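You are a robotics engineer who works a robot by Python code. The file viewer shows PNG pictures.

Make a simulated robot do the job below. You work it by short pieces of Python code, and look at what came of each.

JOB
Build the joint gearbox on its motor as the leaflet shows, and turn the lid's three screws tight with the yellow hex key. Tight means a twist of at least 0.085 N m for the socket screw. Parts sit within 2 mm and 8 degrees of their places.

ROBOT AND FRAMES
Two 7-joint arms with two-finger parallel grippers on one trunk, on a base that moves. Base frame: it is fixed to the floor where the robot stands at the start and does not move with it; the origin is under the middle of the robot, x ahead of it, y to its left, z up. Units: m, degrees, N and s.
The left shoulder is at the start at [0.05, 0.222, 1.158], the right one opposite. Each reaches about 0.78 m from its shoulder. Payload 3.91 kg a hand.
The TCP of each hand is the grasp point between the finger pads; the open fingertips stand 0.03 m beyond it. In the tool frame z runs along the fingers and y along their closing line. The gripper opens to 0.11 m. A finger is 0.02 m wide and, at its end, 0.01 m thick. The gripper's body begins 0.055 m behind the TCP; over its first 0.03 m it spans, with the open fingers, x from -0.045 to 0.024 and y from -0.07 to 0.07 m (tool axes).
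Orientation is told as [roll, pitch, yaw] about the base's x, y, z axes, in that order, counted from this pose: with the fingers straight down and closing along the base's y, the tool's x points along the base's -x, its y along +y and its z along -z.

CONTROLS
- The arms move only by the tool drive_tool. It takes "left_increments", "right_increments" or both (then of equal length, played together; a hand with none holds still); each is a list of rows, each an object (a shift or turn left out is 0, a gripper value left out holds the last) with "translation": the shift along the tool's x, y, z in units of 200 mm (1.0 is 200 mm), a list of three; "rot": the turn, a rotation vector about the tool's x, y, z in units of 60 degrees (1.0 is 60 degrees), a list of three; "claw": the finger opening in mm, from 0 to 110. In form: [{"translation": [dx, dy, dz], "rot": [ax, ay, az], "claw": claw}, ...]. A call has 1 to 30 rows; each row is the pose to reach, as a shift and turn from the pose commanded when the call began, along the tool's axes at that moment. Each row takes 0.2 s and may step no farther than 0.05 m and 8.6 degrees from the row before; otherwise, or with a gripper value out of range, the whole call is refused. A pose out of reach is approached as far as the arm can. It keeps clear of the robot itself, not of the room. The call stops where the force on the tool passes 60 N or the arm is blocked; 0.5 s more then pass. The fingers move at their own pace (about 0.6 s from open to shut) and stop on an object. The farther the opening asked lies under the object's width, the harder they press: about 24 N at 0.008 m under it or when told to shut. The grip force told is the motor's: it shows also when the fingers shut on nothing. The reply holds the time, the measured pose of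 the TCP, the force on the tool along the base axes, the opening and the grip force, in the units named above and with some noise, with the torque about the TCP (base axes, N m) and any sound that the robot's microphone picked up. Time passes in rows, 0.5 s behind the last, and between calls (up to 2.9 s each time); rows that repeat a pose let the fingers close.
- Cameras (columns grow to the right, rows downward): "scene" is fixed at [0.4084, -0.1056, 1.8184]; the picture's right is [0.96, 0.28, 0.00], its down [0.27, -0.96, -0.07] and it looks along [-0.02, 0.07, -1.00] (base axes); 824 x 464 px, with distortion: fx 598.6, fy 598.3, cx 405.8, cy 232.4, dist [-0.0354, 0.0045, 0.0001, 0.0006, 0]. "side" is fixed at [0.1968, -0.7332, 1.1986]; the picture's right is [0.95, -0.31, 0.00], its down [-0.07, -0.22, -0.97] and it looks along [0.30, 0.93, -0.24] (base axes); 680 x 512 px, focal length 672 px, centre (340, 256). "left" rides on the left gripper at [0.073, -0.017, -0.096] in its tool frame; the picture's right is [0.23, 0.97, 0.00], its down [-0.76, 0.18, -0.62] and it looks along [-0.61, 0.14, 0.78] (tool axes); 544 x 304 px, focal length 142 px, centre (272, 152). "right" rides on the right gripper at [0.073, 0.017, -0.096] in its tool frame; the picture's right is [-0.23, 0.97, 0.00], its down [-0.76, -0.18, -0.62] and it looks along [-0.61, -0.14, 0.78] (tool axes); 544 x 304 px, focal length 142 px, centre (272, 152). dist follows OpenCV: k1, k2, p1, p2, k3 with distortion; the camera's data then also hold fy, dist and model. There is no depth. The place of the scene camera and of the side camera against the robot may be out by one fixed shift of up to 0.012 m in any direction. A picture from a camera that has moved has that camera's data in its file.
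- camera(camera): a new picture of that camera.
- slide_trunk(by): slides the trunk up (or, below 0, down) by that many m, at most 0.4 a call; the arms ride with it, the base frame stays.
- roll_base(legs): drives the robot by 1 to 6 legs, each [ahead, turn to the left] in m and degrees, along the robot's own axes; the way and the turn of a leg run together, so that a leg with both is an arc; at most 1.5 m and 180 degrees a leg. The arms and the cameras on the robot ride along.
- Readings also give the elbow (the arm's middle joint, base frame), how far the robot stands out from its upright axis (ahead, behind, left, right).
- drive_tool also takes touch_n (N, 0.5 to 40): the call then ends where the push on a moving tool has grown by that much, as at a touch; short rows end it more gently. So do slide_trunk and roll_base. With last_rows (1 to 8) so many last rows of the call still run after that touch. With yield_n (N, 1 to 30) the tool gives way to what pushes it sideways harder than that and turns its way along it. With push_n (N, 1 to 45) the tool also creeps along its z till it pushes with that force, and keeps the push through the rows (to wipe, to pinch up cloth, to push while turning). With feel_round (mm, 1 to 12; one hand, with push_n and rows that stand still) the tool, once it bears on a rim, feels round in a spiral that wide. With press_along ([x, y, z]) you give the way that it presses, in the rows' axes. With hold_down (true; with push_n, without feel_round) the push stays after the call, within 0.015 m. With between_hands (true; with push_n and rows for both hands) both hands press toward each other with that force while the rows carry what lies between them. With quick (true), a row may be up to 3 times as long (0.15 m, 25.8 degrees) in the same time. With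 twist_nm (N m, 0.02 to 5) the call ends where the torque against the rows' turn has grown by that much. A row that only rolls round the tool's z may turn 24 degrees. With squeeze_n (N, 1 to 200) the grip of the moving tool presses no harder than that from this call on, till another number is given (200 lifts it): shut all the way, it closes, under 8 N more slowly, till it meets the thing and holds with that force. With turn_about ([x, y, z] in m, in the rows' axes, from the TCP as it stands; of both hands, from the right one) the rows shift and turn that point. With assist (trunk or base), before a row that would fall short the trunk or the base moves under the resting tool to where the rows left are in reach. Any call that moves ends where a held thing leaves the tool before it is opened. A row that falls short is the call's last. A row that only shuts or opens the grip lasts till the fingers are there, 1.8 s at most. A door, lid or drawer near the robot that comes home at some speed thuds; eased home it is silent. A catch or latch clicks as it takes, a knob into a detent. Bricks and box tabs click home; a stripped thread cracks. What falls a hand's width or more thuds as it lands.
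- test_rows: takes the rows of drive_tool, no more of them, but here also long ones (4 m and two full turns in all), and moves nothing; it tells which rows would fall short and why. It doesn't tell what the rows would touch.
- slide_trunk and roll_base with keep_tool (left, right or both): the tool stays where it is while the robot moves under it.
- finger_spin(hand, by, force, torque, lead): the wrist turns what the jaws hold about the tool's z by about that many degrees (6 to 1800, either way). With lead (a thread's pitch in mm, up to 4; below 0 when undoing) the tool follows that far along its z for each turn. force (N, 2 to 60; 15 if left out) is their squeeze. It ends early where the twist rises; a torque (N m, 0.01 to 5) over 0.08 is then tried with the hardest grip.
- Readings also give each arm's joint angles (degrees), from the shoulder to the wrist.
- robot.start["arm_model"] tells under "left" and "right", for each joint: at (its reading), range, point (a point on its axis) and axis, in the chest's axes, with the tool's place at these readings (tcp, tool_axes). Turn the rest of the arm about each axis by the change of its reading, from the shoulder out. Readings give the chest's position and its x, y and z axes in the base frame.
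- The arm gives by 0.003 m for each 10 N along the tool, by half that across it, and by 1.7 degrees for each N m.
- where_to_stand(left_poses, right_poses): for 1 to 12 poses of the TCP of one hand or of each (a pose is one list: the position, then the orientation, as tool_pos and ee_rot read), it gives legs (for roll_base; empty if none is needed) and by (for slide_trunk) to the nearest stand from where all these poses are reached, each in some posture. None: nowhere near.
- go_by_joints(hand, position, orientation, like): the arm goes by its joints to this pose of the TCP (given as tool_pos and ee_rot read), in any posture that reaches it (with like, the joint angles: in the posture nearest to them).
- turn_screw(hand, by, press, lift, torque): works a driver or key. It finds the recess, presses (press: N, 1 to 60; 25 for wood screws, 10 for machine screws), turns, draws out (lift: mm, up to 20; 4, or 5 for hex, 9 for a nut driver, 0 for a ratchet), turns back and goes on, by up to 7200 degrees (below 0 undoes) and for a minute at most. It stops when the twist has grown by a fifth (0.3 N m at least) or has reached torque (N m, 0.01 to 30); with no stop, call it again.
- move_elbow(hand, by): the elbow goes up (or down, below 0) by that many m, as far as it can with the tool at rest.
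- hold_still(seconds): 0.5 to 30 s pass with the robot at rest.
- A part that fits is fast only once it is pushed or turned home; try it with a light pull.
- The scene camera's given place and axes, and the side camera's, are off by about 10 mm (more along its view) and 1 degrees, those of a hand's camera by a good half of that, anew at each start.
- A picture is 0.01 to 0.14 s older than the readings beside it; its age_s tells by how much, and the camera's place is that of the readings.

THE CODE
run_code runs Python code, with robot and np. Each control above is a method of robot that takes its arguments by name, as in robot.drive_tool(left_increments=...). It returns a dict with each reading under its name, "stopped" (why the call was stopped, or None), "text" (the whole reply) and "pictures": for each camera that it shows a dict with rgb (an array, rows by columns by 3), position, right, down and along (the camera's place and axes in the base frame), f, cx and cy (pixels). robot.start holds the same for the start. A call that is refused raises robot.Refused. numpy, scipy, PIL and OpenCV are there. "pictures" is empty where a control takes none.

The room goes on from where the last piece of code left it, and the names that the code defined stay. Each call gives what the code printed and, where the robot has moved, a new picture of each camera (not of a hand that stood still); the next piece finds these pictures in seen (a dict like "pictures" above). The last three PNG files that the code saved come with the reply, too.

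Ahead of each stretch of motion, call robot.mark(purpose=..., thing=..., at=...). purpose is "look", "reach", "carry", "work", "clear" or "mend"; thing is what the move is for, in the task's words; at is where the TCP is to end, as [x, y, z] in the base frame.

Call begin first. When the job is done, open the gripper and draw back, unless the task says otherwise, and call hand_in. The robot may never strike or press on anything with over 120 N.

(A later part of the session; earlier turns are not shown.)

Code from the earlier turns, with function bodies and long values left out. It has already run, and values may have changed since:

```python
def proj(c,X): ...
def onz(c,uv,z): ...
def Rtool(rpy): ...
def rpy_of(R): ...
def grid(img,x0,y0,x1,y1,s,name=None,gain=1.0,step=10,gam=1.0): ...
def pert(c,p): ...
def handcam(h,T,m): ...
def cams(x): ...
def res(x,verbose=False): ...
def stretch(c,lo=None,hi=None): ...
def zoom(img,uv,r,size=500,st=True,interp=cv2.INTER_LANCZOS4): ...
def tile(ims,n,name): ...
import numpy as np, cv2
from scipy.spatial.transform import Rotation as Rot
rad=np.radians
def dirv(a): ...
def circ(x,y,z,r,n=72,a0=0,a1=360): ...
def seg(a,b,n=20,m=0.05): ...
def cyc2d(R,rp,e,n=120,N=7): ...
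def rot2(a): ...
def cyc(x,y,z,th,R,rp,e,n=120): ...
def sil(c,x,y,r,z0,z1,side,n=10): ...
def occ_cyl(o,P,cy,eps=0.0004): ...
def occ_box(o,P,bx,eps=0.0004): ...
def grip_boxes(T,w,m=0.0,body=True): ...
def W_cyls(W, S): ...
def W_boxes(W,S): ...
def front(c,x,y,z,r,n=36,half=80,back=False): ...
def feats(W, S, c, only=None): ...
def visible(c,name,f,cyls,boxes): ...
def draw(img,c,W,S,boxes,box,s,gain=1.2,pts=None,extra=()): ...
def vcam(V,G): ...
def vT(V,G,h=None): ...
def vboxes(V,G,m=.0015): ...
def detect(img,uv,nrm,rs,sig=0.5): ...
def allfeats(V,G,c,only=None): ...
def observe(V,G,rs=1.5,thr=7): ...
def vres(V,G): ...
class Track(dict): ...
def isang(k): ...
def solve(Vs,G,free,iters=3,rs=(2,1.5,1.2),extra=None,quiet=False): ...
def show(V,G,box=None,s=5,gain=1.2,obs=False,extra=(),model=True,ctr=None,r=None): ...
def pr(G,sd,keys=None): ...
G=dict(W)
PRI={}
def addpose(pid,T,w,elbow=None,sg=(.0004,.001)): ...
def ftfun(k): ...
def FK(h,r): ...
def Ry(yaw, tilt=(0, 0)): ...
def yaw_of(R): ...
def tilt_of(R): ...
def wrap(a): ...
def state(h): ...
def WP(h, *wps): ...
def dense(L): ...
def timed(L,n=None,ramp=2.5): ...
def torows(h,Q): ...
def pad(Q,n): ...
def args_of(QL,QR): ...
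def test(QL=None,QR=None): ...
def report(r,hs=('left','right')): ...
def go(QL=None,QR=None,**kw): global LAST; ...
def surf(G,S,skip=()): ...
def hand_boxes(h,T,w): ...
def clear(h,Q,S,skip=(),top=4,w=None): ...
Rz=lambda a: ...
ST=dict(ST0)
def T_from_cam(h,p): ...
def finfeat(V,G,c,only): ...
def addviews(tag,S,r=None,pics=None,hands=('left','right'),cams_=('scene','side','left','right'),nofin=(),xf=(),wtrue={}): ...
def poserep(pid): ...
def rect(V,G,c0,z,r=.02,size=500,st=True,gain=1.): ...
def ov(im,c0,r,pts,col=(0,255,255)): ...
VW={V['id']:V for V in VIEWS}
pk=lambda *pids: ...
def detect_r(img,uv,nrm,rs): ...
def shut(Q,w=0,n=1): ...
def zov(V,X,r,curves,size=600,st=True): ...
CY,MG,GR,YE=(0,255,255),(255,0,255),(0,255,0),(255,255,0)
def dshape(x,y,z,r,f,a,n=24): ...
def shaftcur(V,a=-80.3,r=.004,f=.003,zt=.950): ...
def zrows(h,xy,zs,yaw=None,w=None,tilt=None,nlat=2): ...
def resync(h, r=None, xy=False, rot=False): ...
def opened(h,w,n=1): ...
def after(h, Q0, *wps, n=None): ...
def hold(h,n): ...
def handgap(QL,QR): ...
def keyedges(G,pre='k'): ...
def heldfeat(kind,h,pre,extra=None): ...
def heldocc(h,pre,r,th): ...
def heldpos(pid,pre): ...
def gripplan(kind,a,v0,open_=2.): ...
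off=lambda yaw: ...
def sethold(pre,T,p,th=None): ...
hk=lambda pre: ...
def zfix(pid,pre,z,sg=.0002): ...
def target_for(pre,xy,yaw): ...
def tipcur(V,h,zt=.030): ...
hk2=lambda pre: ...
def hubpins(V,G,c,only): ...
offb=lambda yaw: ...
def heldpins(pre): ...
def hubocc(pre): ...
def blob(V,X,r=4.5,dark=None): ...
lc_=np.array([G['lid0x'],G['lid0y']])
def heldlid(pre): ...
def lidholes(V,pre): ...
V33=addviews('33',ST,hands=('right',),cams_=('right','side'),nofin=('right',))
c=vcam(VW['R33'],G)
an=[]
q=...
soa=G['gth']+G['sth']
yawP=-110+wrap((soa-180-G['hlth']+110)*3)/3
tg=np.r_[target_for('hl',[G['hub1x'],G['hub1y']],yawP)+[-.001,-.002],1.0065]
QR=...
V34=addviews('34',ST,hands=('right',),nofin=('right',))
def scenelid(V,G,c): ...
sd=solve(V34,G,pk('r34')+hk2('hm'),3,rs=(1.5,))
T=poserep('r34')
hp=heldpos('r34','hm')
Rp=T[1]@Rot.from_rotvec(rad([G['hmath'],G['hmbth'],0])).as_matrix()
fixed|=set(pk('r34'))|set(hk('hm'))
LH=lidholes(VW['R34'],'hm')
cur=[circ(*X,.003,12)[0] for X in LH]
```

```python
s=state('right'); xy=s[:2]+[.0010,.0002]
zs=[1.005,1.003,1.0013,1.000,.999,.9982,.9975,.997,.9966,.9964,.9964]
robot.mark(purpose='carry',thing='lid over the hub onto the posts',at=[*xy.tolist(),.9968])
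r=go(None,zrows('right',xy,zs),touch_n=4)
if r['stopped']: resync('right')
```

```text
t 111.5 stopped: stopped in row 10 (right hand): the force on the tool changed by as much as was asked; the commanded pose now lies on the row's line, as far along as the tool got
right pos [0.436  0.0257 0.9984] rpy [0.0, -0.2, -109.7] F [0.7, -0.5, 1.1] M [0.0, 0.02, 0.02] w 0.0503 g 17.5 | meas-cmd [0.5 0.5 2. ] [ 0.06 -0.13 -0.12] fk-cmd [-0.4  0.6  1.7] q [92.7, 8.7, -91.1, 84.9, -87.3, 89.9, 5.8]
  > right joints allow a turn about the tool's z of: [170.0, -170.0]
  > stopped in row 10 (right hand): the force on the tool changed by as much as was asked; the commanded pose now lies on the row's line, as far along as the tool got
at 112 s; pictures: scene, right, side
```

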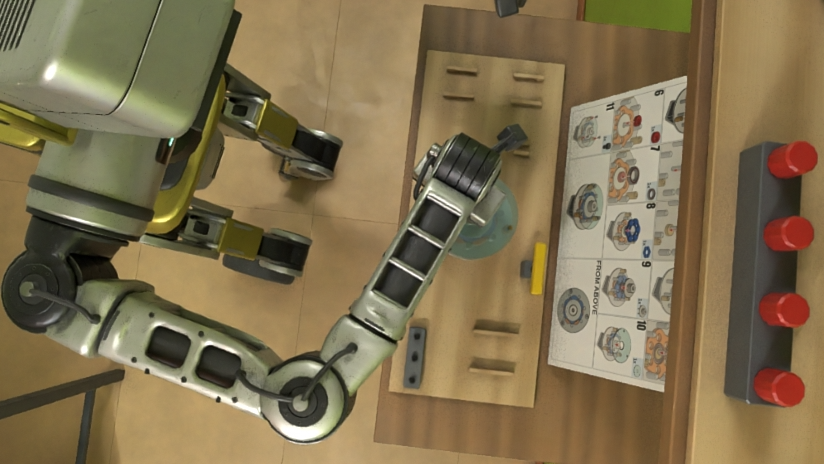

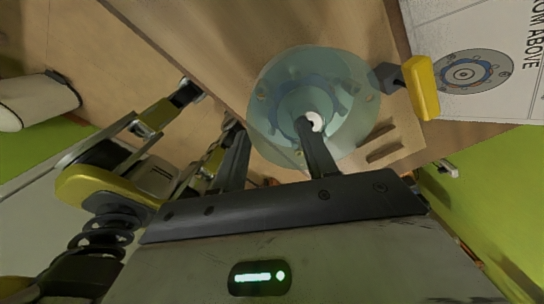

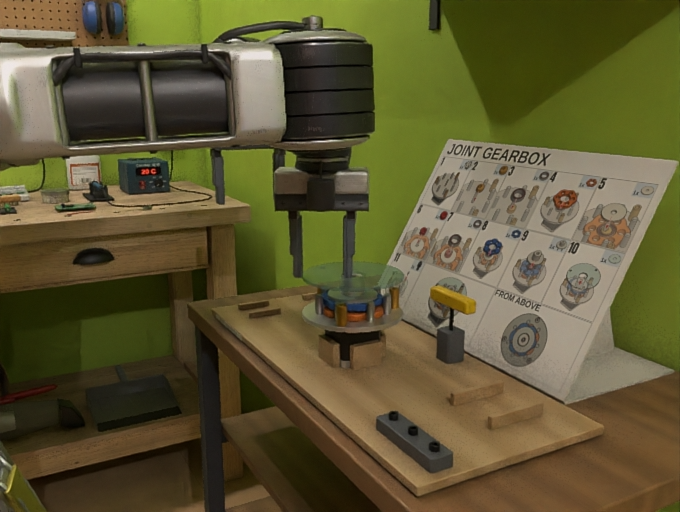

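```python
V35=addviews('35',ST,hands=('right',),nofin=('right',))
for k in('x','y','z','th','ath','bth'): G['hn'+k]=G['hm'+k]
PRI['hnath']=PRI['hnbth']=(0,1.); PRI['hnz']=(G['hlz'],.0005)
for V in V35: V['xf']=[heldlid('hn')]; V['skip']=('orange','blue_h','blue_k','blue_b')
VW['R35']['skip']+=('pin',)
sd=solve([VW['R35'],VW['D35']],G,pk('r35')+hk2('hn'),5,rs=(3,2,1.5)); pr(G,sd,hk2('hn')); T=poserep('r35'); hp=heldpos('r35','hn'); print(hp,G['hub1x'],G['hub1y'],G['hub1z'])
Rp=T[1]@Rot.from_rotvec(rad([G['hnath'],G['hnbth'],0])).as_matrix(); print('tilt',tilt_of(Rp))
fixed|=set(pk('r35'))|set(hk('hn'))
cur=[(circ(*hp,.0155,40)[0],GR),(circ(G['hub1x'],G['hub1y'],G['hub1z'],.015,40)[0],CY)]
tile([zov(VW['R35'],hp,24,[],640),zov(VW['R35'],hp,24,cur,640),zov(VW['D35'],hp-[0,0,.004],24,[],640),zov(VW['D35'],hp-[0,0,.004],24,cur+tipcur(VW['D35'],'right'),640)],2,'a.png')
```

```text
it 0 [('R35', 608, 0.54), ('D35', 941, 0.46)]
it 1 [('R35', 598, 0.46), ('D35', 910, 0.4)]
it 2 [('R35', 583, 0.45), ('D35', 887, 0.37)]
it 3 [('R35', 582, 0.44), ('D35', 889, 0.37)]
it 4 [('R35', 582, 0.44), ('D35', 889, 0.37)]
hnx=-1.39(0.06) hny=37.35(0.07) hnz=28.14(0.08) hnath=0.04(0.09) hnbth=0.71(0.09)
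r35 vis [436.6  27.8 998.5] yaw -109.71 tilt [-0.34  0.12] |read [-0.6 -2.1 -0.1] [ 0.15 -0.05  0.01] |cam [-0.5 -1.9 -0.5] [ 0.01 -0.14 -0.11] |fk [-1.5 -2.1 -0.4] [-0.01 -0.05  0.07] |cmd [-1.1 -2.6 -0.4] [0.09 0.08 0.13]
[0.47123382 0.01372577 0.97032034] 0.47022660372068587 0.013190073967418193 0.966627306573893
tilt [ 0.35163913 -0.08003661]
at 112 s; pictures: a.png
```

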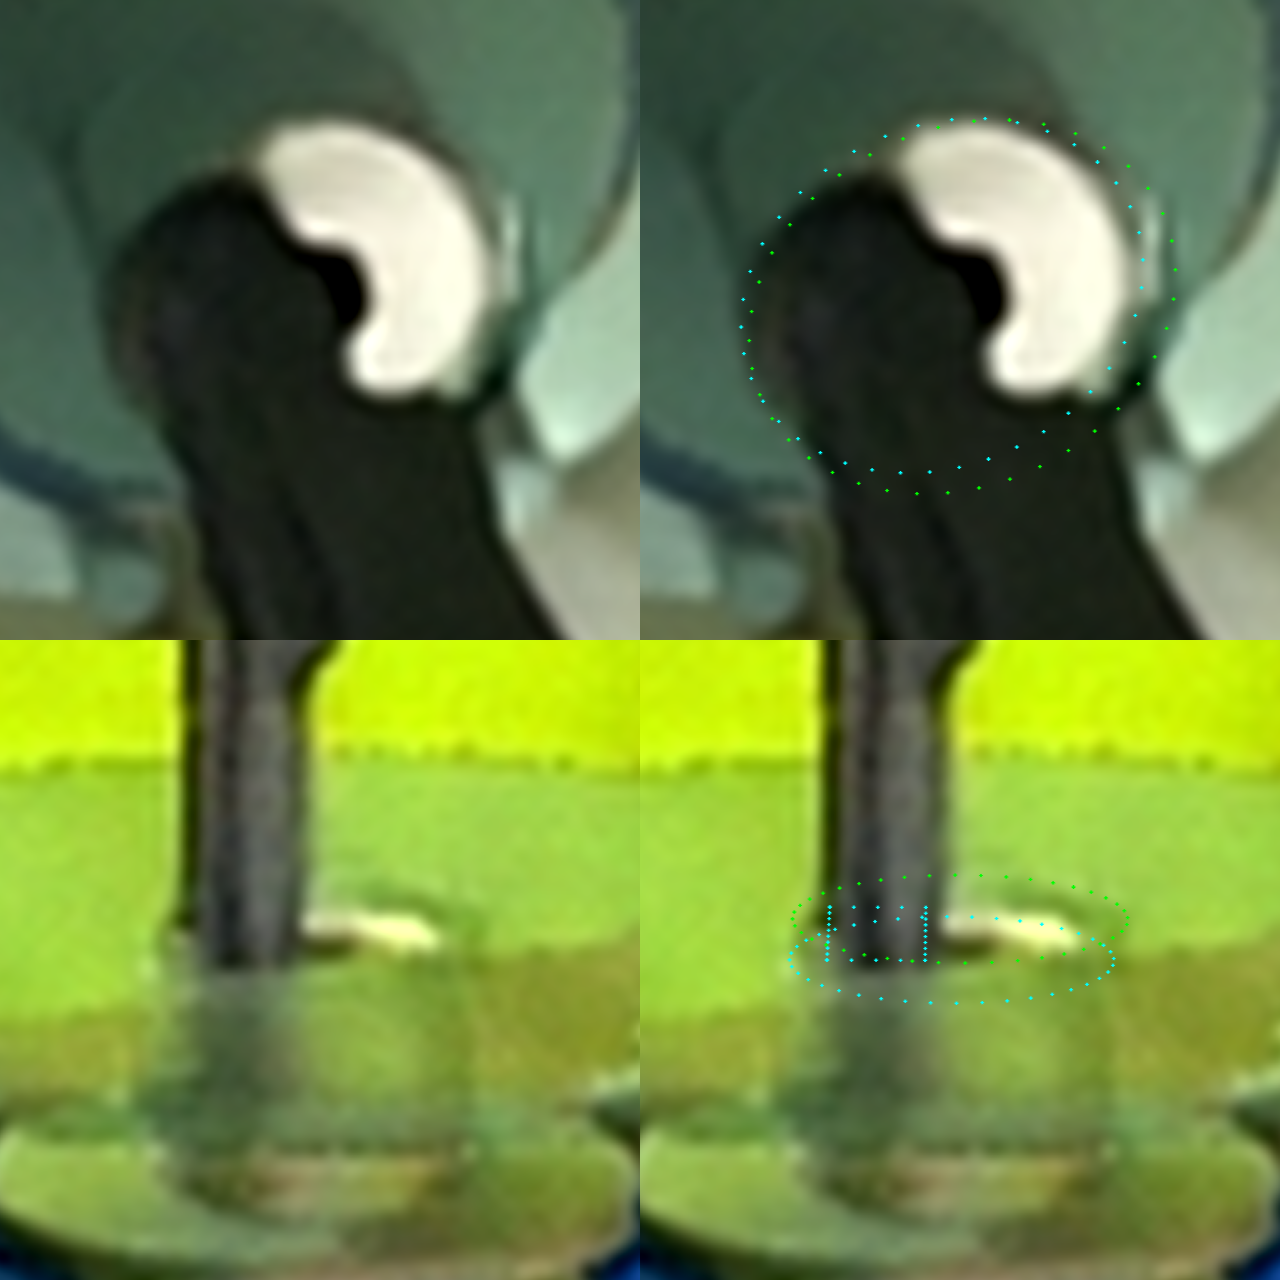

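```python
s=state('right'); xy=s[:2]+[-.0008,-.0003]
robot.mark(purpose='carry',thing='lid over the hub onto the posts',at=[*xy.tolist(),s[2]-.0014])
r=go(None,zrows('right',xy,[s[2],s[2]-.0007,s[2]-.0014,s[2]-.0014,s[2]-.0014],nlat=1))
pp={**robot.camera(camera='right')['pictures'],**robot.camera(camera='side')['pictures']}
V36=addviews('36',ST,hands=('right',),nofin=('right',),pics=pp)
for V in V36: V['xf']=[heldlid('hn')]; V['skip']=('orange','blue_h','blue_k','blue_b')
VW['R36']['skip']+=('pin',)
sd=solve(V36,G,pk('r36')+hk2('hn'),5,rs=(3,2,1.5),quiet=True); pr(G,sd,hk2('hn')); T=poserep('r36'); hp=heldpos('r36','hn'); print(hp,G['hub1x'],G['hub1y'],G['hub1z'])
Rp=T[1]@Rot.from_rotvec(rad([G['hnath'],G['hnbth'],0])).as_matrix(); print('tilt',tilt_of(Rp)); fixed|=set(pk('r36'))
```

```text
t 112.6 stopped: None
right pos [0.4342 0.0268 0.9994] rpy [0.1, -0.2, -109.7] F [-0.7, 0.3, 1.8] M [0.01, -0.04, -0.01] w 0.0503 g 17.2 | meas-cmd [-0.5  1.9  2.7] [ 0.03 -0.23 -0.12] fk-cmd [-0.   0.9  1.6] q [92.7, 8.8, -91.1, 85.2, -87.5, 89.8, 6.1]
  > right joints allow a turn about the tool's z of: [170.0, -170.0]
hnx=-1.36(0.06) hny=37.29(0.07) hnz=28.10(0.08) hnath=-0.01(0.09) hnbth=0.71(0.09)
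r36 vis [435.8  27.6 998.4] yaw -109.70 tilt [-0.36  0.1 ] |read [-1.6 -0.8  1. ] [ 0.14 -0.12  0.  ] |cam [-1.7 -1.4 -0.8] [-0.07 -0.13 -0.08] |fk [-1.1 -1.8 -0.2] [ 0.05 -0.25 -0.04] |cmd [-1.1 -2.7 -1.7] [0.11 0.1  0.12]
[0.4703883  0.0135493  0.97034614] 0.47022660372068587 0.013190073967418193 0.966627306573893
tilt [ 0.31158886 -0.15317101]
at 113 s; pictures: scene, side
```

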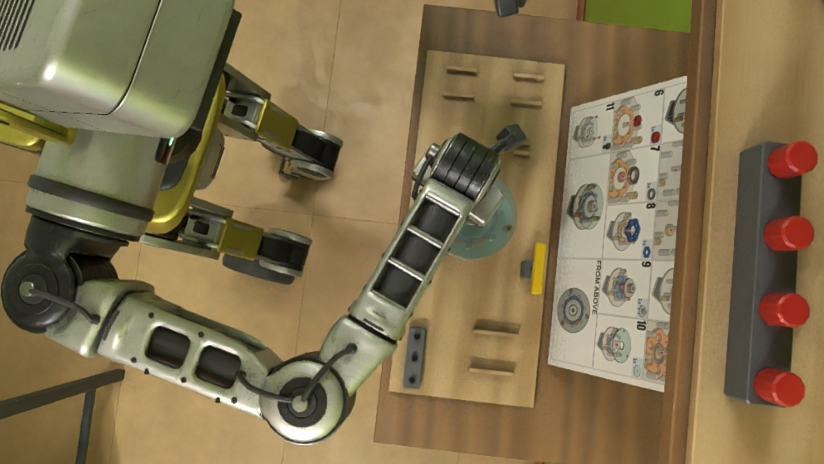

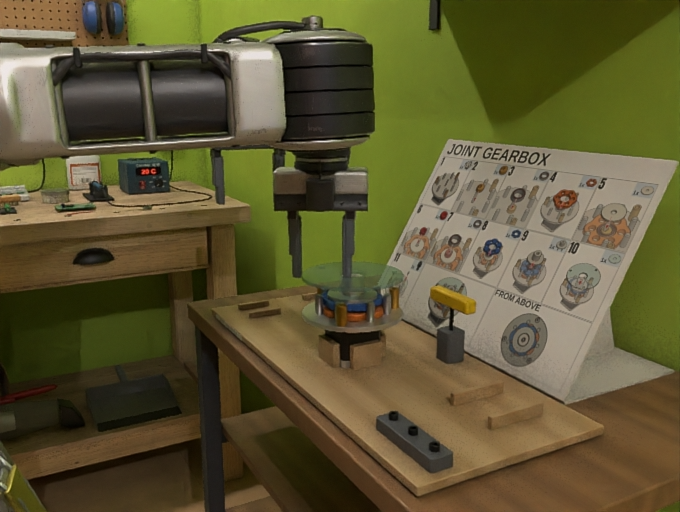

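```python
q=state('right'); q[2]+=.0007
robot.mark(purpose='clear',thing='lid',at=q[:3].tolist())
r=go(None,shut(q[None],57))
```

```text
t 113.3 stopped: None
right pos [0.4344 0.0269 0.9996] rpy [0.0, -0.6, -109.8] F [0.7, -0.3, 0.6] M [-0.01, -0.03, -0.02] w 0.0571 g 0.0 | meas-cmd [-0.3  2.   2.2] [-0.32  0.   -0.22] fk-cmd [0.  0.3 0.9] q [92.7, 8.7, -91.1, 84.8, -87.1, 90.1, 5.8]
  > right joints allow a turn about the tool's z of: [170.0, -170.0]
at 113 s; pictures: scene, right, side
```

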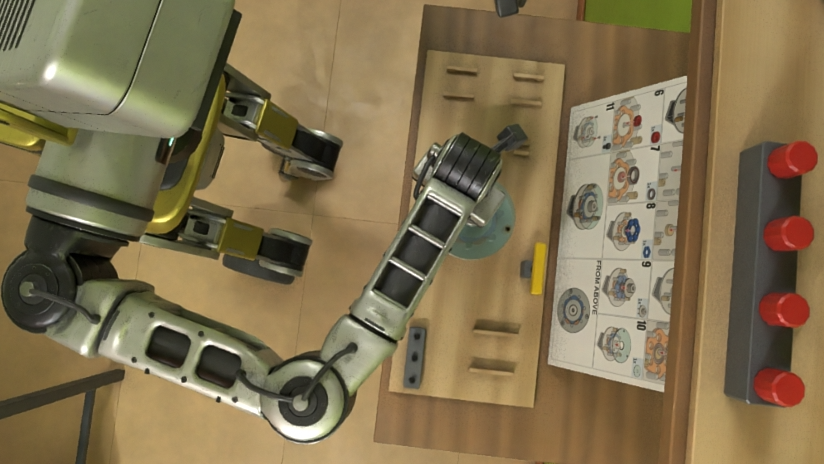

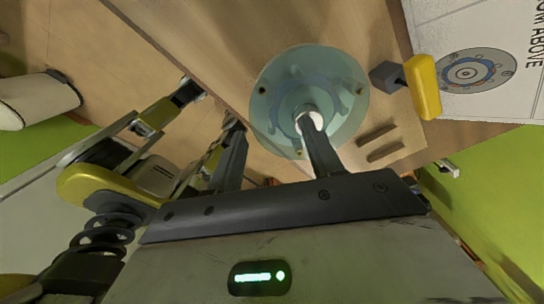

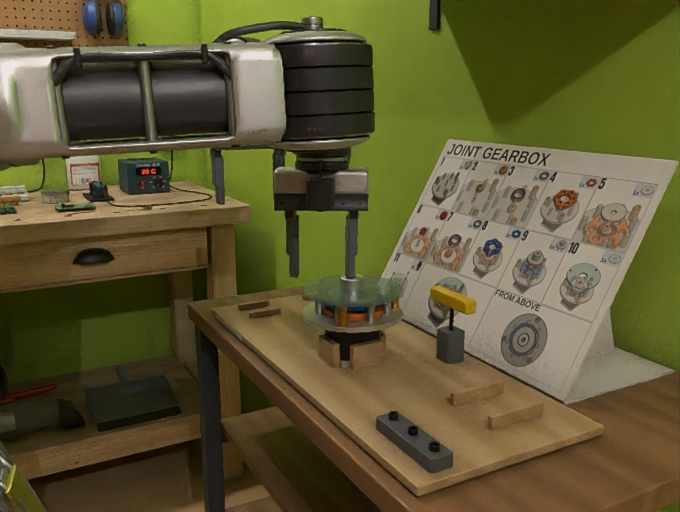

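```python
G.update(lid1x=.4704,lid1y=.0135,lid1z=G['zs']+G['tl']); ST['lid']='lid1'
# the lid is see-through: it hides nothing
lib2=open('lib2.py').read()
lib2=lib2.replace("if n=='lid': C.append(","if n=='lid' and pre=='lid0': C.append(")
open('lib2.py','w').write(lib2); exec(lib2)
LS=('orange','blue_h','blue_k','blue_b','lid_h')
V37=addviews('37',ST,hands=('right',))
for V in V37: V['skip']=LS
VW['R37']['skip']+=('pin',)
sd=solve([VW['R37'],VW['D37']],G,pk('r37')+['lid1x','lid1y','lid1z'],4,rs=(3,2,1.5),quiet=True); pr(G,sd,['lid1x','lid1y','lid1z']); poserep('r37')
def SO(k): return np.array([G['gx'],G['gy']])+G['Rs']*dirv(G['gth']+G['sth']+120*k)
ims=[]
for v,k in(('R37',0),('R37',1),('R37',2),('S37',0)):
    X=[*SO(k),G['zs']]; ims.append(zov(VW[v],X,10,[(circ(*X,.0028,24)[0],CY),(circ(*SO(k),G['zs']+.0038,.0032,24)[0],GR)],400))
for v in('S30','D37','R29','R3'):
    ims.append(zov(VW[v],[.4495,-.214,.879],36,[],400))
tile(ims,4,'a.png')
tile([zov(VW['D37'],[.4495,-.214,.879],40,[],800),zov(VW['S30'],[.4495,-.214,.879],36,[],800)],2,'b.png')
```

```text
lid1x=470.35(0.06) lid1y=13.25(0.08) lid1z=952.16(0.07)
r37 vis [435.8  27.7 998.7] yaw -109.71 tilt [-0.58  0.48] |read [-1.4 -0.8  0.9] [ 0.02 -0.28 -0.09] |cam [ 0.1 -1.4 -1.3] [ 0.13 -0.17 -0.05] |fk [-1.1 -2.5 -0.4] [ 0.09 -0.17 -0.03] |cmd [-1.1 -2.9 -1.3] [ 0.33 -0.28  0.13]
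at 113 s; pictures: a.png, b.png
```

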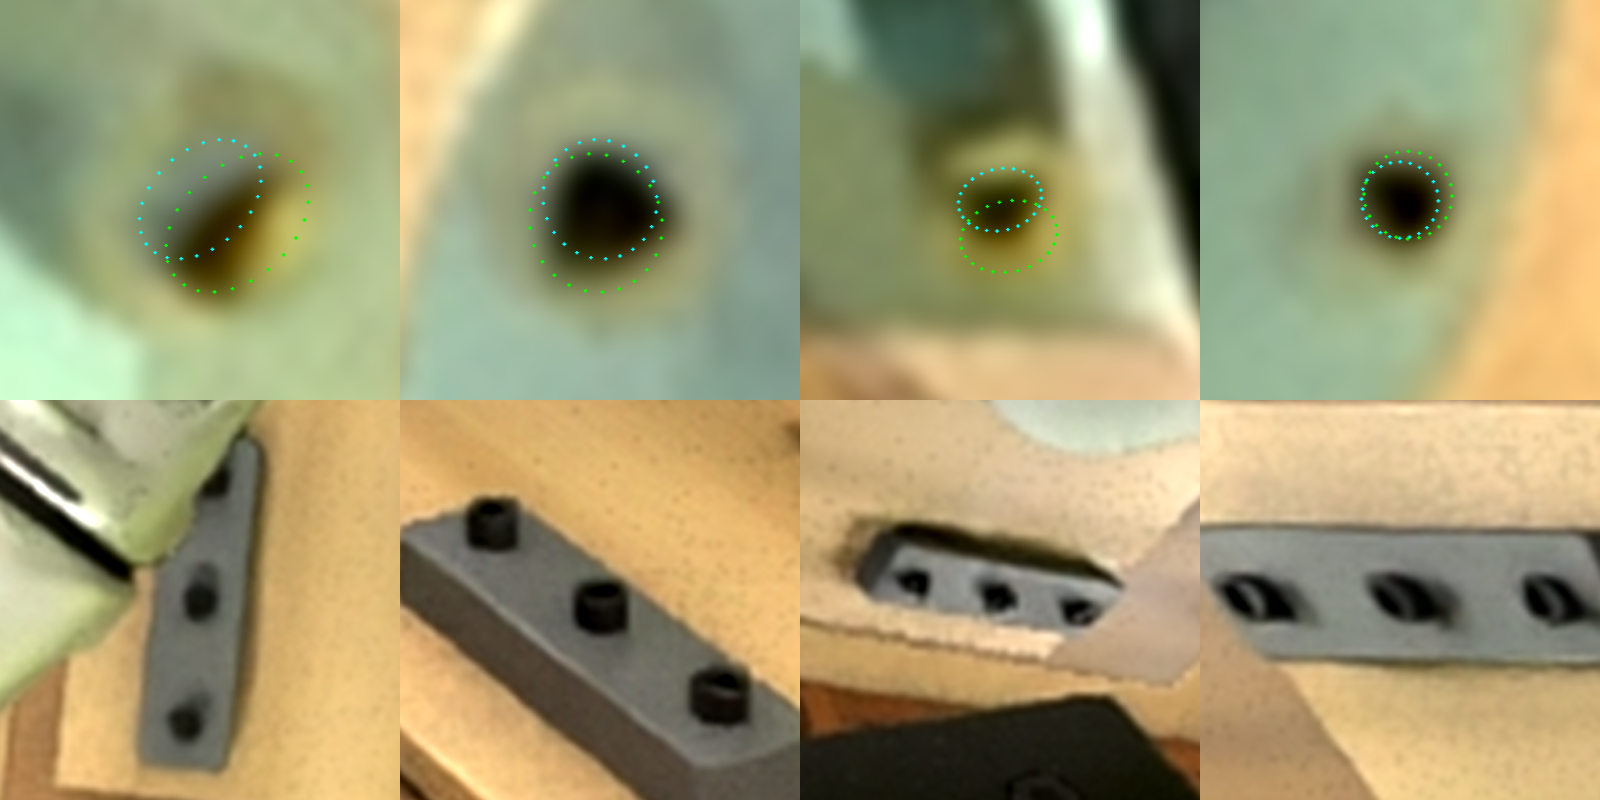

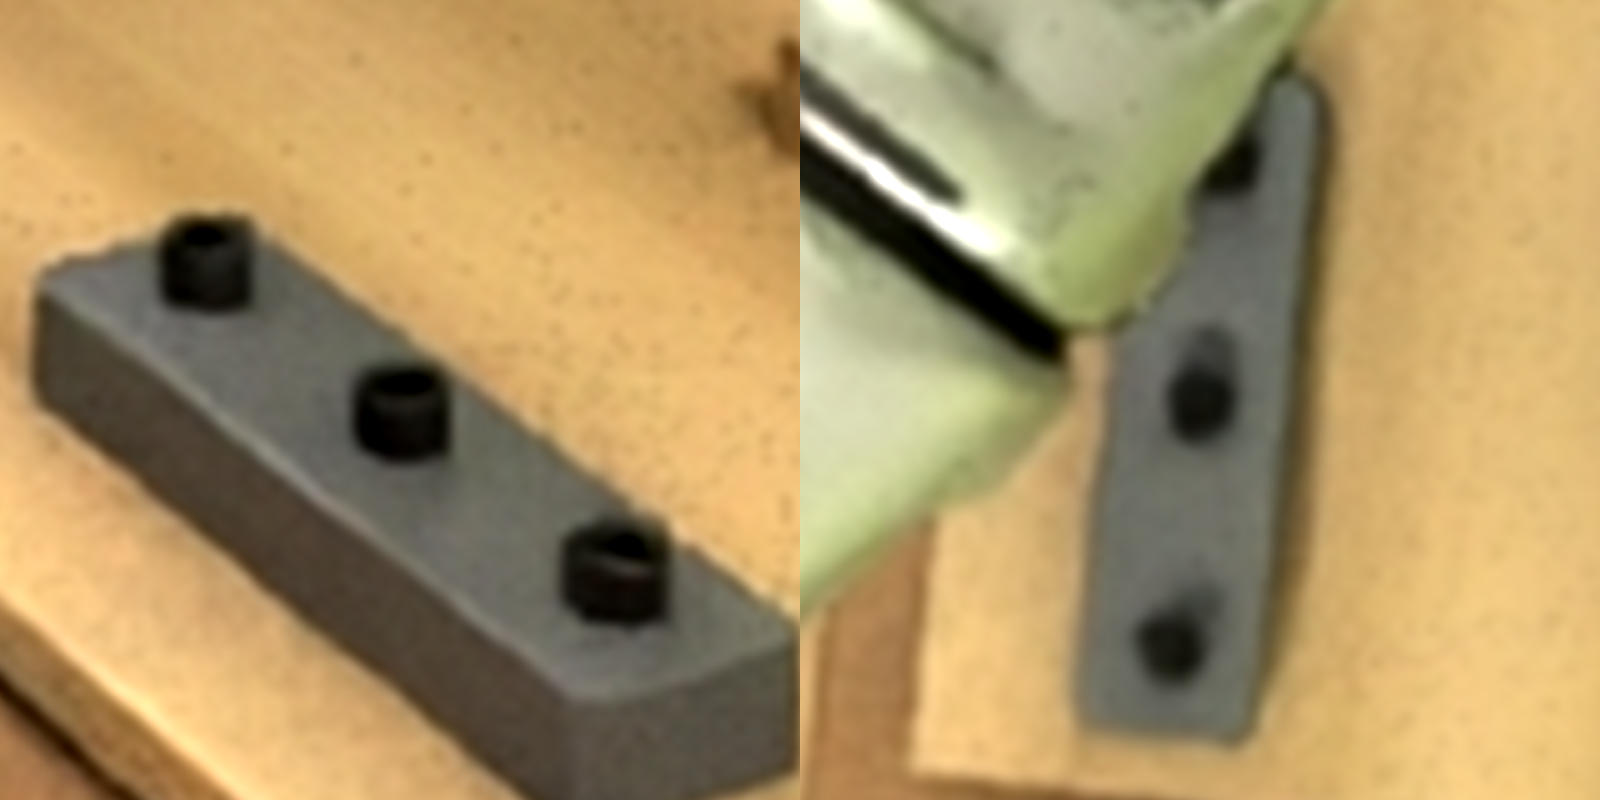

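```python
import inspect
from PIL import Image
print(seen.keys())
for k in seen: print(k, seen[k]['rgb'].shape, [kk for kk in seen[k].keys()])
Image.fromarray(seen['scene']['rgb']).resize((1648,928),Image.LANCZOS).save('s.png')
Image.fromarray(seen['side']['rgb']).resize((1360,1024),Image.LANCZOS).save('d.png')
Image.fromarray(seen['right']['rgb']).resize((1632,912),Image.LANCZOS).save('r.png')
print(LAST['text'])
```

```text
dict_keys(['scene', 'right', 'left', 'side'])
scene (464, 824, 3) ['position', 'right', 'down', 'along', 'f', 'cx', 'cy', 'fy', 'dist', 'model', 'age_s', 'rgb']
right (304, 544, 3) ['position', 'right', 'down', 'along', 'f', 'cx', 'cy', 'age_s', 'rgb']
left (304, 544, 3) ['position', 'right', 'down', 'along', 'f', 'cx', 'cy', 'age_s', 'rgb']
side (512, 680, 3) ['position', 'right', 'down', 'along', 'f', 'cx', 'cy', 'age_s', 'rgb']
time_s: 113.3
left_tool_pos: [0.4023, 0.3097, 1.0502]
left_ee_rot: [0.0, -0.2, 94.9]
left_force: [0.2, -0.3, 0.8]
left_torque: [0.01, 0.01, -0.04]
left_width: 0.0834
left_grasp_force: 0.1
left_joint angles: [92.9, 67.3, -81.1, 110.3, -85.0, 100.7, -41.5]
left_elbow: [0.1826, 0.4881, 1.1857]
right_tool_pos: [0.4344, 0.0269, 0.9996]
right_ee_rot: [0.0, -0.6, -109.8]
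right_force: [0.7, -0.3, 0.6]
right_torque: [-0.01, -0.03, -0.02]
right_width: 0.0571
right_grasp_force: 0.0
right_joint angles: [92.7, 8.7, -91.1, 84.8, -87.1, 90.1, 5.8]
right_elbow: [0.3495, -0.2477, 1.1914]
right joints allow a turn about the tool's z of: [170.0, -170.0]
trunk travel left (down, up): [-0.418, 0.064]
robot x, y, heading: [0.0029, -0.0009, 0.1]
stands out: [0.5, 0.293, 0.554, 0.301]
chest position: [0.0001, -0.0004, 1.1759]
chest axes: [[1.0, 0.0, 0.0001], [0.0, 1.0, 0.0], [-0.0001, 0.0, 1.0]]
at 113 s; pictures: s.png, d.png, r.png
```

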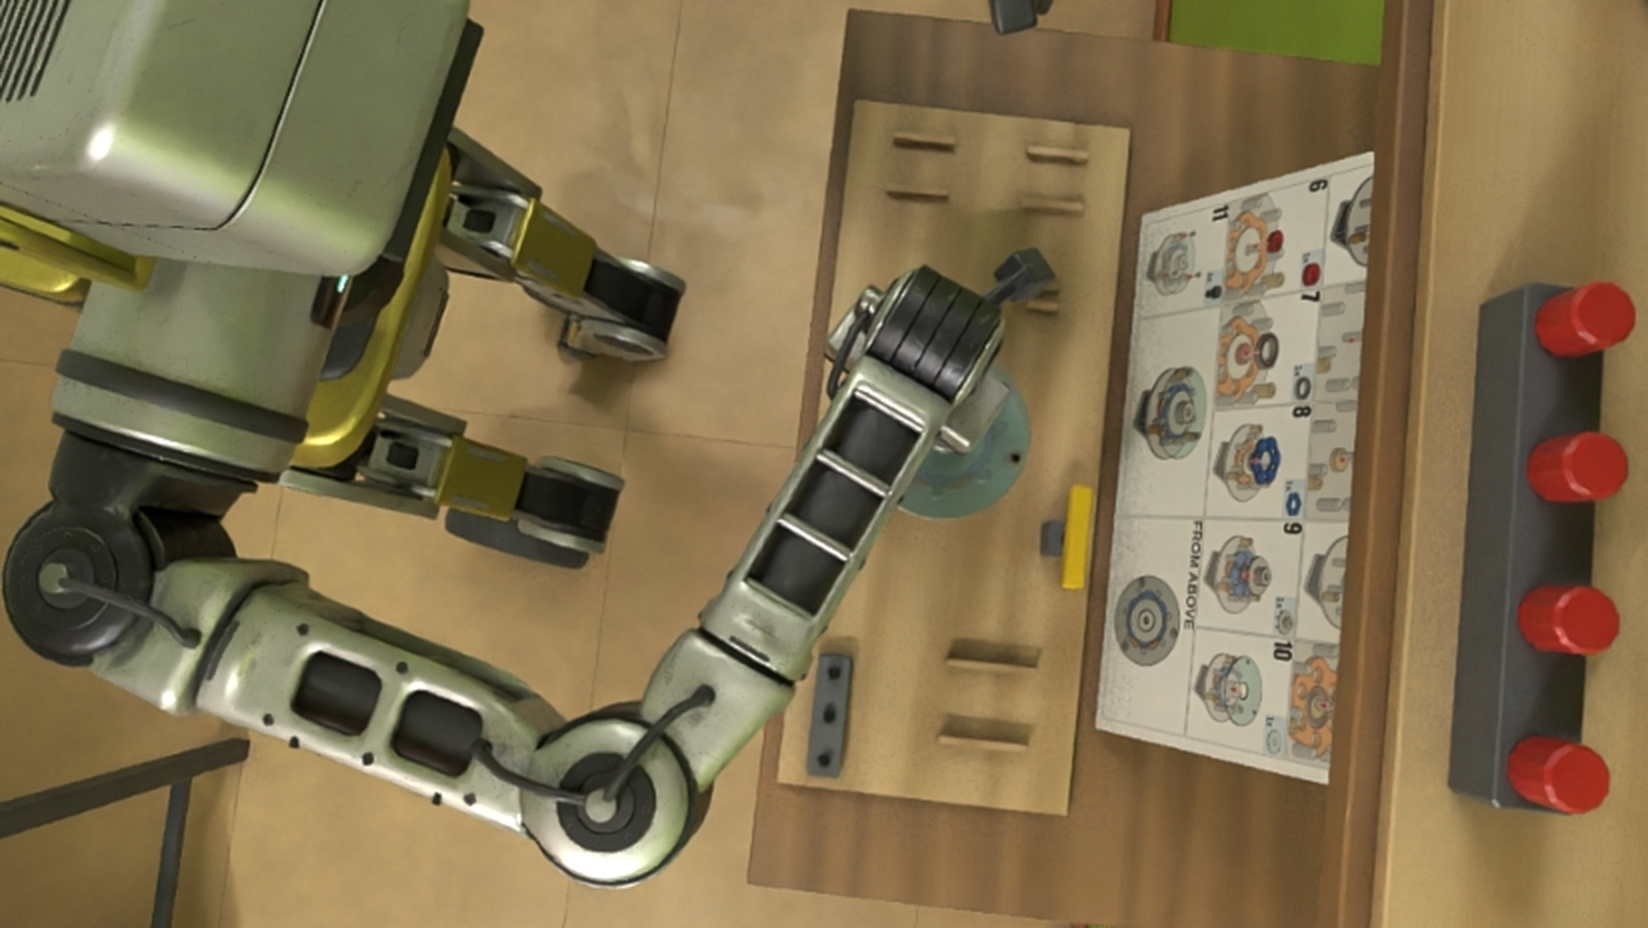

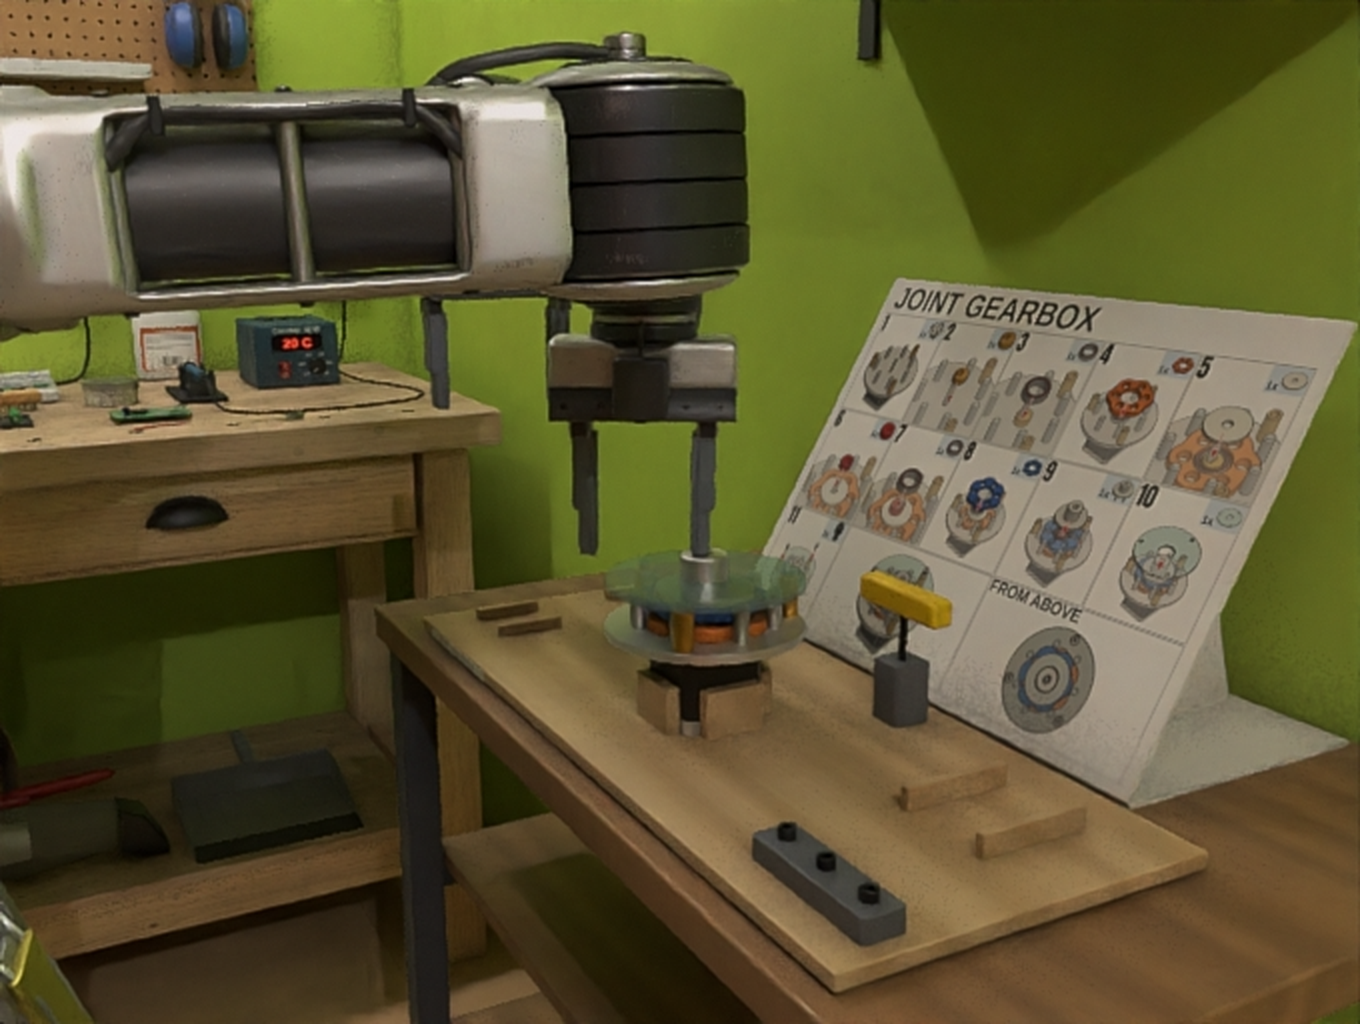

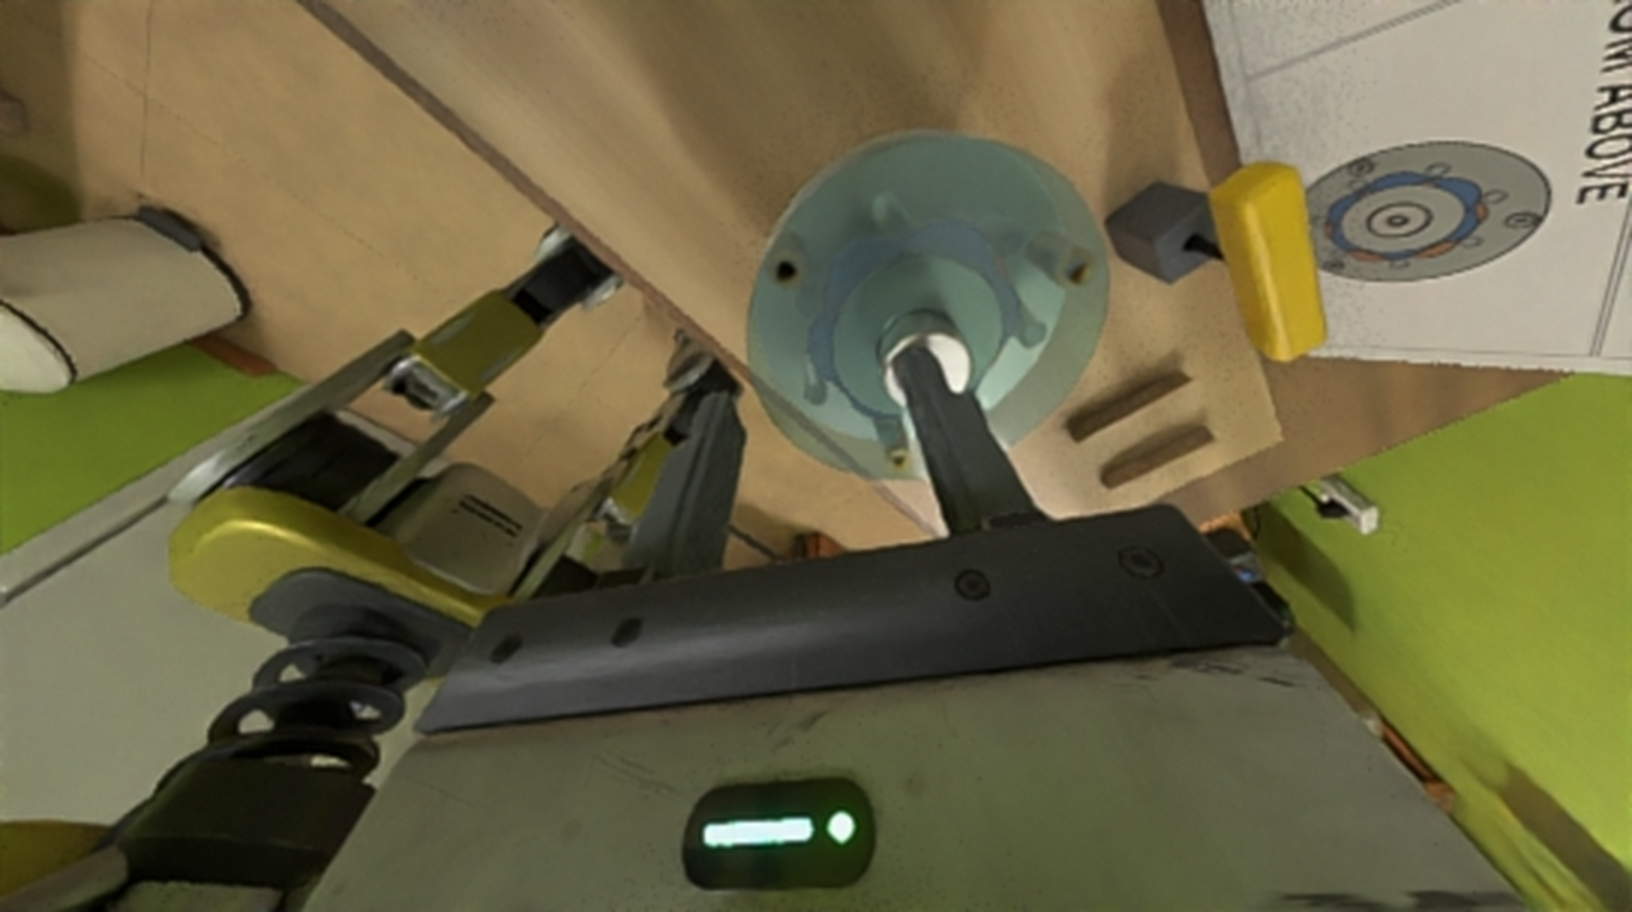

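```python
SCW=[np.array([0.4439,-0.1796,0.881]),np.array([0.4495,-0.2135,0.881]),np.array([0.4552,-0.2469,0.881])]
def head(p,R=0.0045,H=0.0055,col=CY):
    return [(circ(p[0],p[1],p[2],R),col),(circ(p[0],p[1],p[2]-H,R),MG)]
ims=[]
for vid in ['D37','S37','S31']:
    V=VW[vid]
    for p in SCW:
        ims.append(zov(V,p-[0,0,0.003],12,[],size=400))
tile(ims,3,'a.png')
print(type(ims[0]))
c=vcam(VW['D37'],G); print(c)
print(VW['D37']['img'].shape, VW['D37']['img'].dtype)
```

```text
<class 'numpy.ndarray'>
{'R': array([[ 0.9476499 , -0.07656927,  0.30999486],
       [-0.3193091 , -0.22369206,  0.92087109],
       [-0.00116704, -0.97164757, -0.23643103]]), 't': array([ 0.20090327, -0.73775284,  1.18756816]), 'fx': np.float64(670.7133978885659), 'fy': np.float64(670.7133978885659), 'cx': 340.0, 'cy': 256.0, 'dist': None, 't0': array([ 0.20090327, -0.73775284,  1.18756816])}
(512, 680, 3) uint8
at 113 s; pictures: a.png
```

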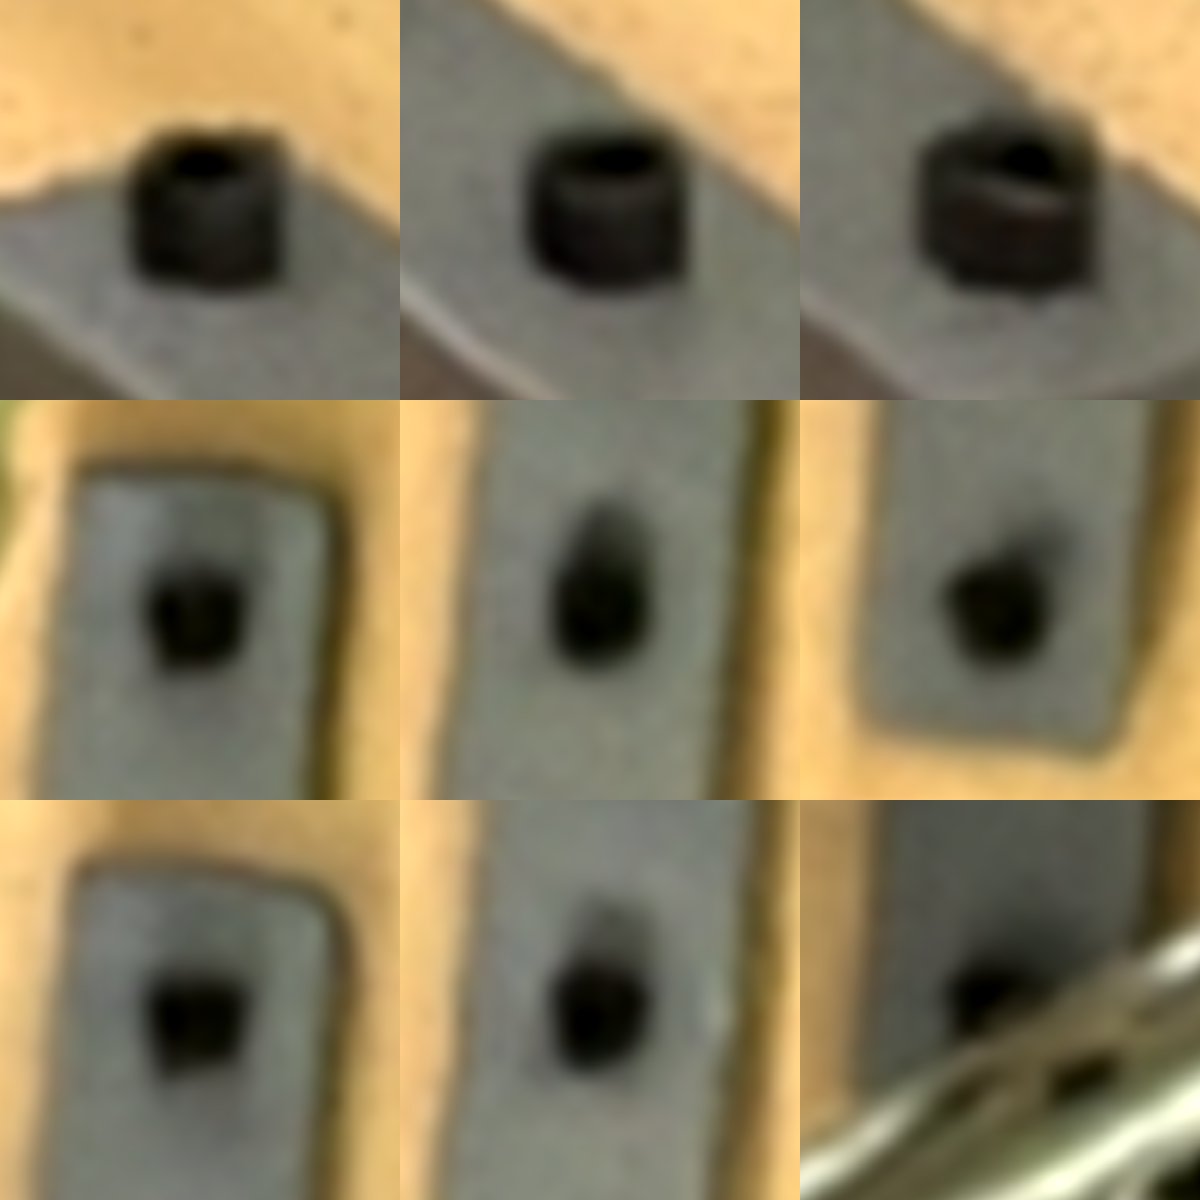

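```python
import cv2
from scipy.optimize import least_squares
from scipy.ndimage import gaussian_filter
def silh(c,p,R,H,box,ss=8,sig=0.7):
    pts=np.vstack([circ(p[0],p[1],p[2],R,n=36),circ(p[0],p[1],p[2]-H,R,n=36)])
    uv=proj(c,pts)
    hull=cv2.convexHull(uv.astype(np.float32))[:,0,:].astype(float)
    u0,v0,u1,v1=box
    uu,vv=np.meshgrid(np.arange(u0,u1),np.arange(v0,v1))
    P=np.stack([uu,vv],-1).astype(float)
    d=np.full(uu.shape,-1e9); cen=hull.mean(0)
    for i in range(len(hull)):
        a=hull[i];b=hull[(i+1)%len(hull)];e=b-a;L=np.hypot(*e)
        if L<1e-6: continue
        n=np.array([e[1],-e[0]])/L
        if n@(cen-a)>0:n=-n
        d=np.maximum(d,(P-a)@n)
    from scipy.special import erf
    return 0.5*(1-erf(d/(sig*1.414)))
print(proj(vcam(VW['D37'],G),np.array(SCW)))
# check pixel-centre convention by my blob helper
for vid in ['S37','D37','S0','D0']:
    V=VW[vid];c=vcam(V,G)
    for p in SCW:
        try:
            print(vid,np.round(proj(c,(p-[0,0,0.003])[None])[0],2), blob(V,p-[0,0,0.003],r=7,dark=True))
        except Exception as e: print(vid,e)
```

```text
[[393.11646504 412.4962684 ]
 [412.70402842 427.38170458]
 [434.05857645 443.43732462]]
S37 [417.41 335.32] [417.24515144 336.49411668]
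S37 [414.74 357.49] [414.82104281 357.53319355]
S37 [412.2  379.46] [412.37754361 379.92015729]
D37 [393.06 415.28] [393.39556224 416.30284859]
D37 [412.63 430.28] [413.02125988 431.03087026]
D37 [433.95 446.45] [434.55948301 447.15878037]
S0 [417.41 335.32] [417.23801997 336.14967341]
S0 [414.74 357.49] [414.79540707 357.73693963]
S0 [412.2  379.46] [412.3498367  379.85310596]
D0 [393.06 415.28] [393.33781087 416.21629719]
D0 [412.63 430.28] [413.08187526 431.06730656]
D0 [433.95 446.45] [434.55486135 447.19555439]
at 113 s; pictures: none, as the robot has not moved
```

```python
def avgimg(ids):
    return np.mean([VW[i]['img'].astype(float) for i in ids],0)
Dids=[k for k in VW if k.startswith('D')]
# side views where the screws are unobstructed: use median
Dm=np.median([VW[i]['img'].astype(float) for i in Dids],0)
Sm=np.median([VW[i]['img'].astype(float) for i in ['S0','S37','S35','S34','S13','S11','S9']],0)
cD=vcam(VW['D37'],G); cS=vcam(VW['S37'],G)
def crop_ov(img,c,X,r,curves,size=400,gain=1.6):
    uv=proj(c,np.array(X)[None])[0]
    s=size/(2*r)
    M=np.array([[s,0,-(uv[0]-r)*s-0.5+0.0],[0,s,-(uv[1]-r)*s-0.5]])
    im=cv2.warpAffine(np.clip(img*gain,0,255).astype(np.uint8),M,(size,size),flags=cv2.INTER_CUBIC)
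    im=np.ascontiguousarray(im)
    for pts,col in curves:
        q=proj(c,pts); q=(q@M[:,:2].T+M[:,2])
        cv2.polylines(im,[np.round(q*16).astype(np.int32)],False,col,1,cv2.LINE_AA,4)
    return im
obsS=[blob(VW['S0'],p-[0,0,0.003],r=7,dark=True) for p in SCW]
obsD=[(blob(VW['D0'],p-[0,0,0.003],r=7,dark=True)+blob(VW['D37'],p-[0,0,0.003],r=7,dark=True))/2 for p in SCW]
for a,b in zip(obsS,obsD):
    f=lambda X: np.r_[proj(cS,X[None])[0]-a,proj(cD,X[None])[0]-b]
    s=least_squares(f,np.array([0.45,-0.2,0.88]),x_scale=0.001); print(np.round(s.x*1000,2),np.round(s.fun,2))
ims=[]
for img,c in [(Dm,cD),(Sm,cS)]:
    for p in SCW:
        q=p+[0.0001,-0.0004,-0.0002]
        ims.append(crop_ov(img,c,q-[0,0,0.003],12,head(q,0.0045,0.006),gain=2.2))
tile(ims,3,'a.png')
```

```text
[ 436.96 -176.84  897.02] [-3.65 -2.82  2.98 -0.1 ]
[ 437.37 -207.52  891.79] [-6.58 -5.21  5.18 -0.23]
[ 442.57 -239.98  892.23] [-6.89 -5.68  5.28 -0.32]
Traceback (most recent call last):
  File "code94", line 27, in <module>
    ims.append(crop_ov(img,c,q-[0,0,0.003],12,head(q,0.0045,0.006),gain=2.2))
               ~~~~~~~^^^^^^^^^^^^^^^^^^^^^^^^^^^^^^^^^^^^^^^^^^^^^^^^^^^^^^
  File "code94", line 16, in crop_ov
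    cv2.polylines(im,[np.round(q*16).astype(np.int32)],False,col,1,cv2.LINE_AA,4)
    ~~~~~~~~~~~~~^^^^^^^^^^^^^^^^^^^^^^^^^^^^^^^^^^^^^^^^^^^^^^^^^^^^^^^^^^^^^^^^
cv2.error: OpenCV(4.12.0) /io/opencv/modules/imgproc/src/drawing.cpp:2458: error: (-215:Assertion failed) p.checkVector(2, CV_32S) >= 0 in function 'polylines'
at 113 s; pictures: none, as the robot has not moved
```

```python
print(obsS,obsD)
print(circ(0.4,0.1,0.9,0.01).shape, proj(cD,circ(0.4,0.1,0.9,0.01)).shape)
print(proj(cS,np.array([[0.4439,-0.1796,0.878]])), proj(cS,np.array([0.4439,-0.1796,0.878])))
print(cS)
```

```text
[array([417.22674392, 336.15586729]), array([414.78458418, 357.73698137]), array([412.36619931, 379.83113891])] [array([382.79471128, 397.46278598]), array([393.36962709, 416.26604795]), array([413.03256422, 431.04615314])]
Traceback (most recent call last):
  File "code95", line 2, in <module>
    print(circ(0.4,0.1,0.9,0.01).shape, proj(cD,circ(0.4,0.1,0.9,0.01)).shape)
          ^^^^^^^^^^^^^^^^^^^^^^^^^^^^
AttributeError: 'tuple' object has no attribute 'shape'
at 113 s; pictures: none, as the robot has not moved
```

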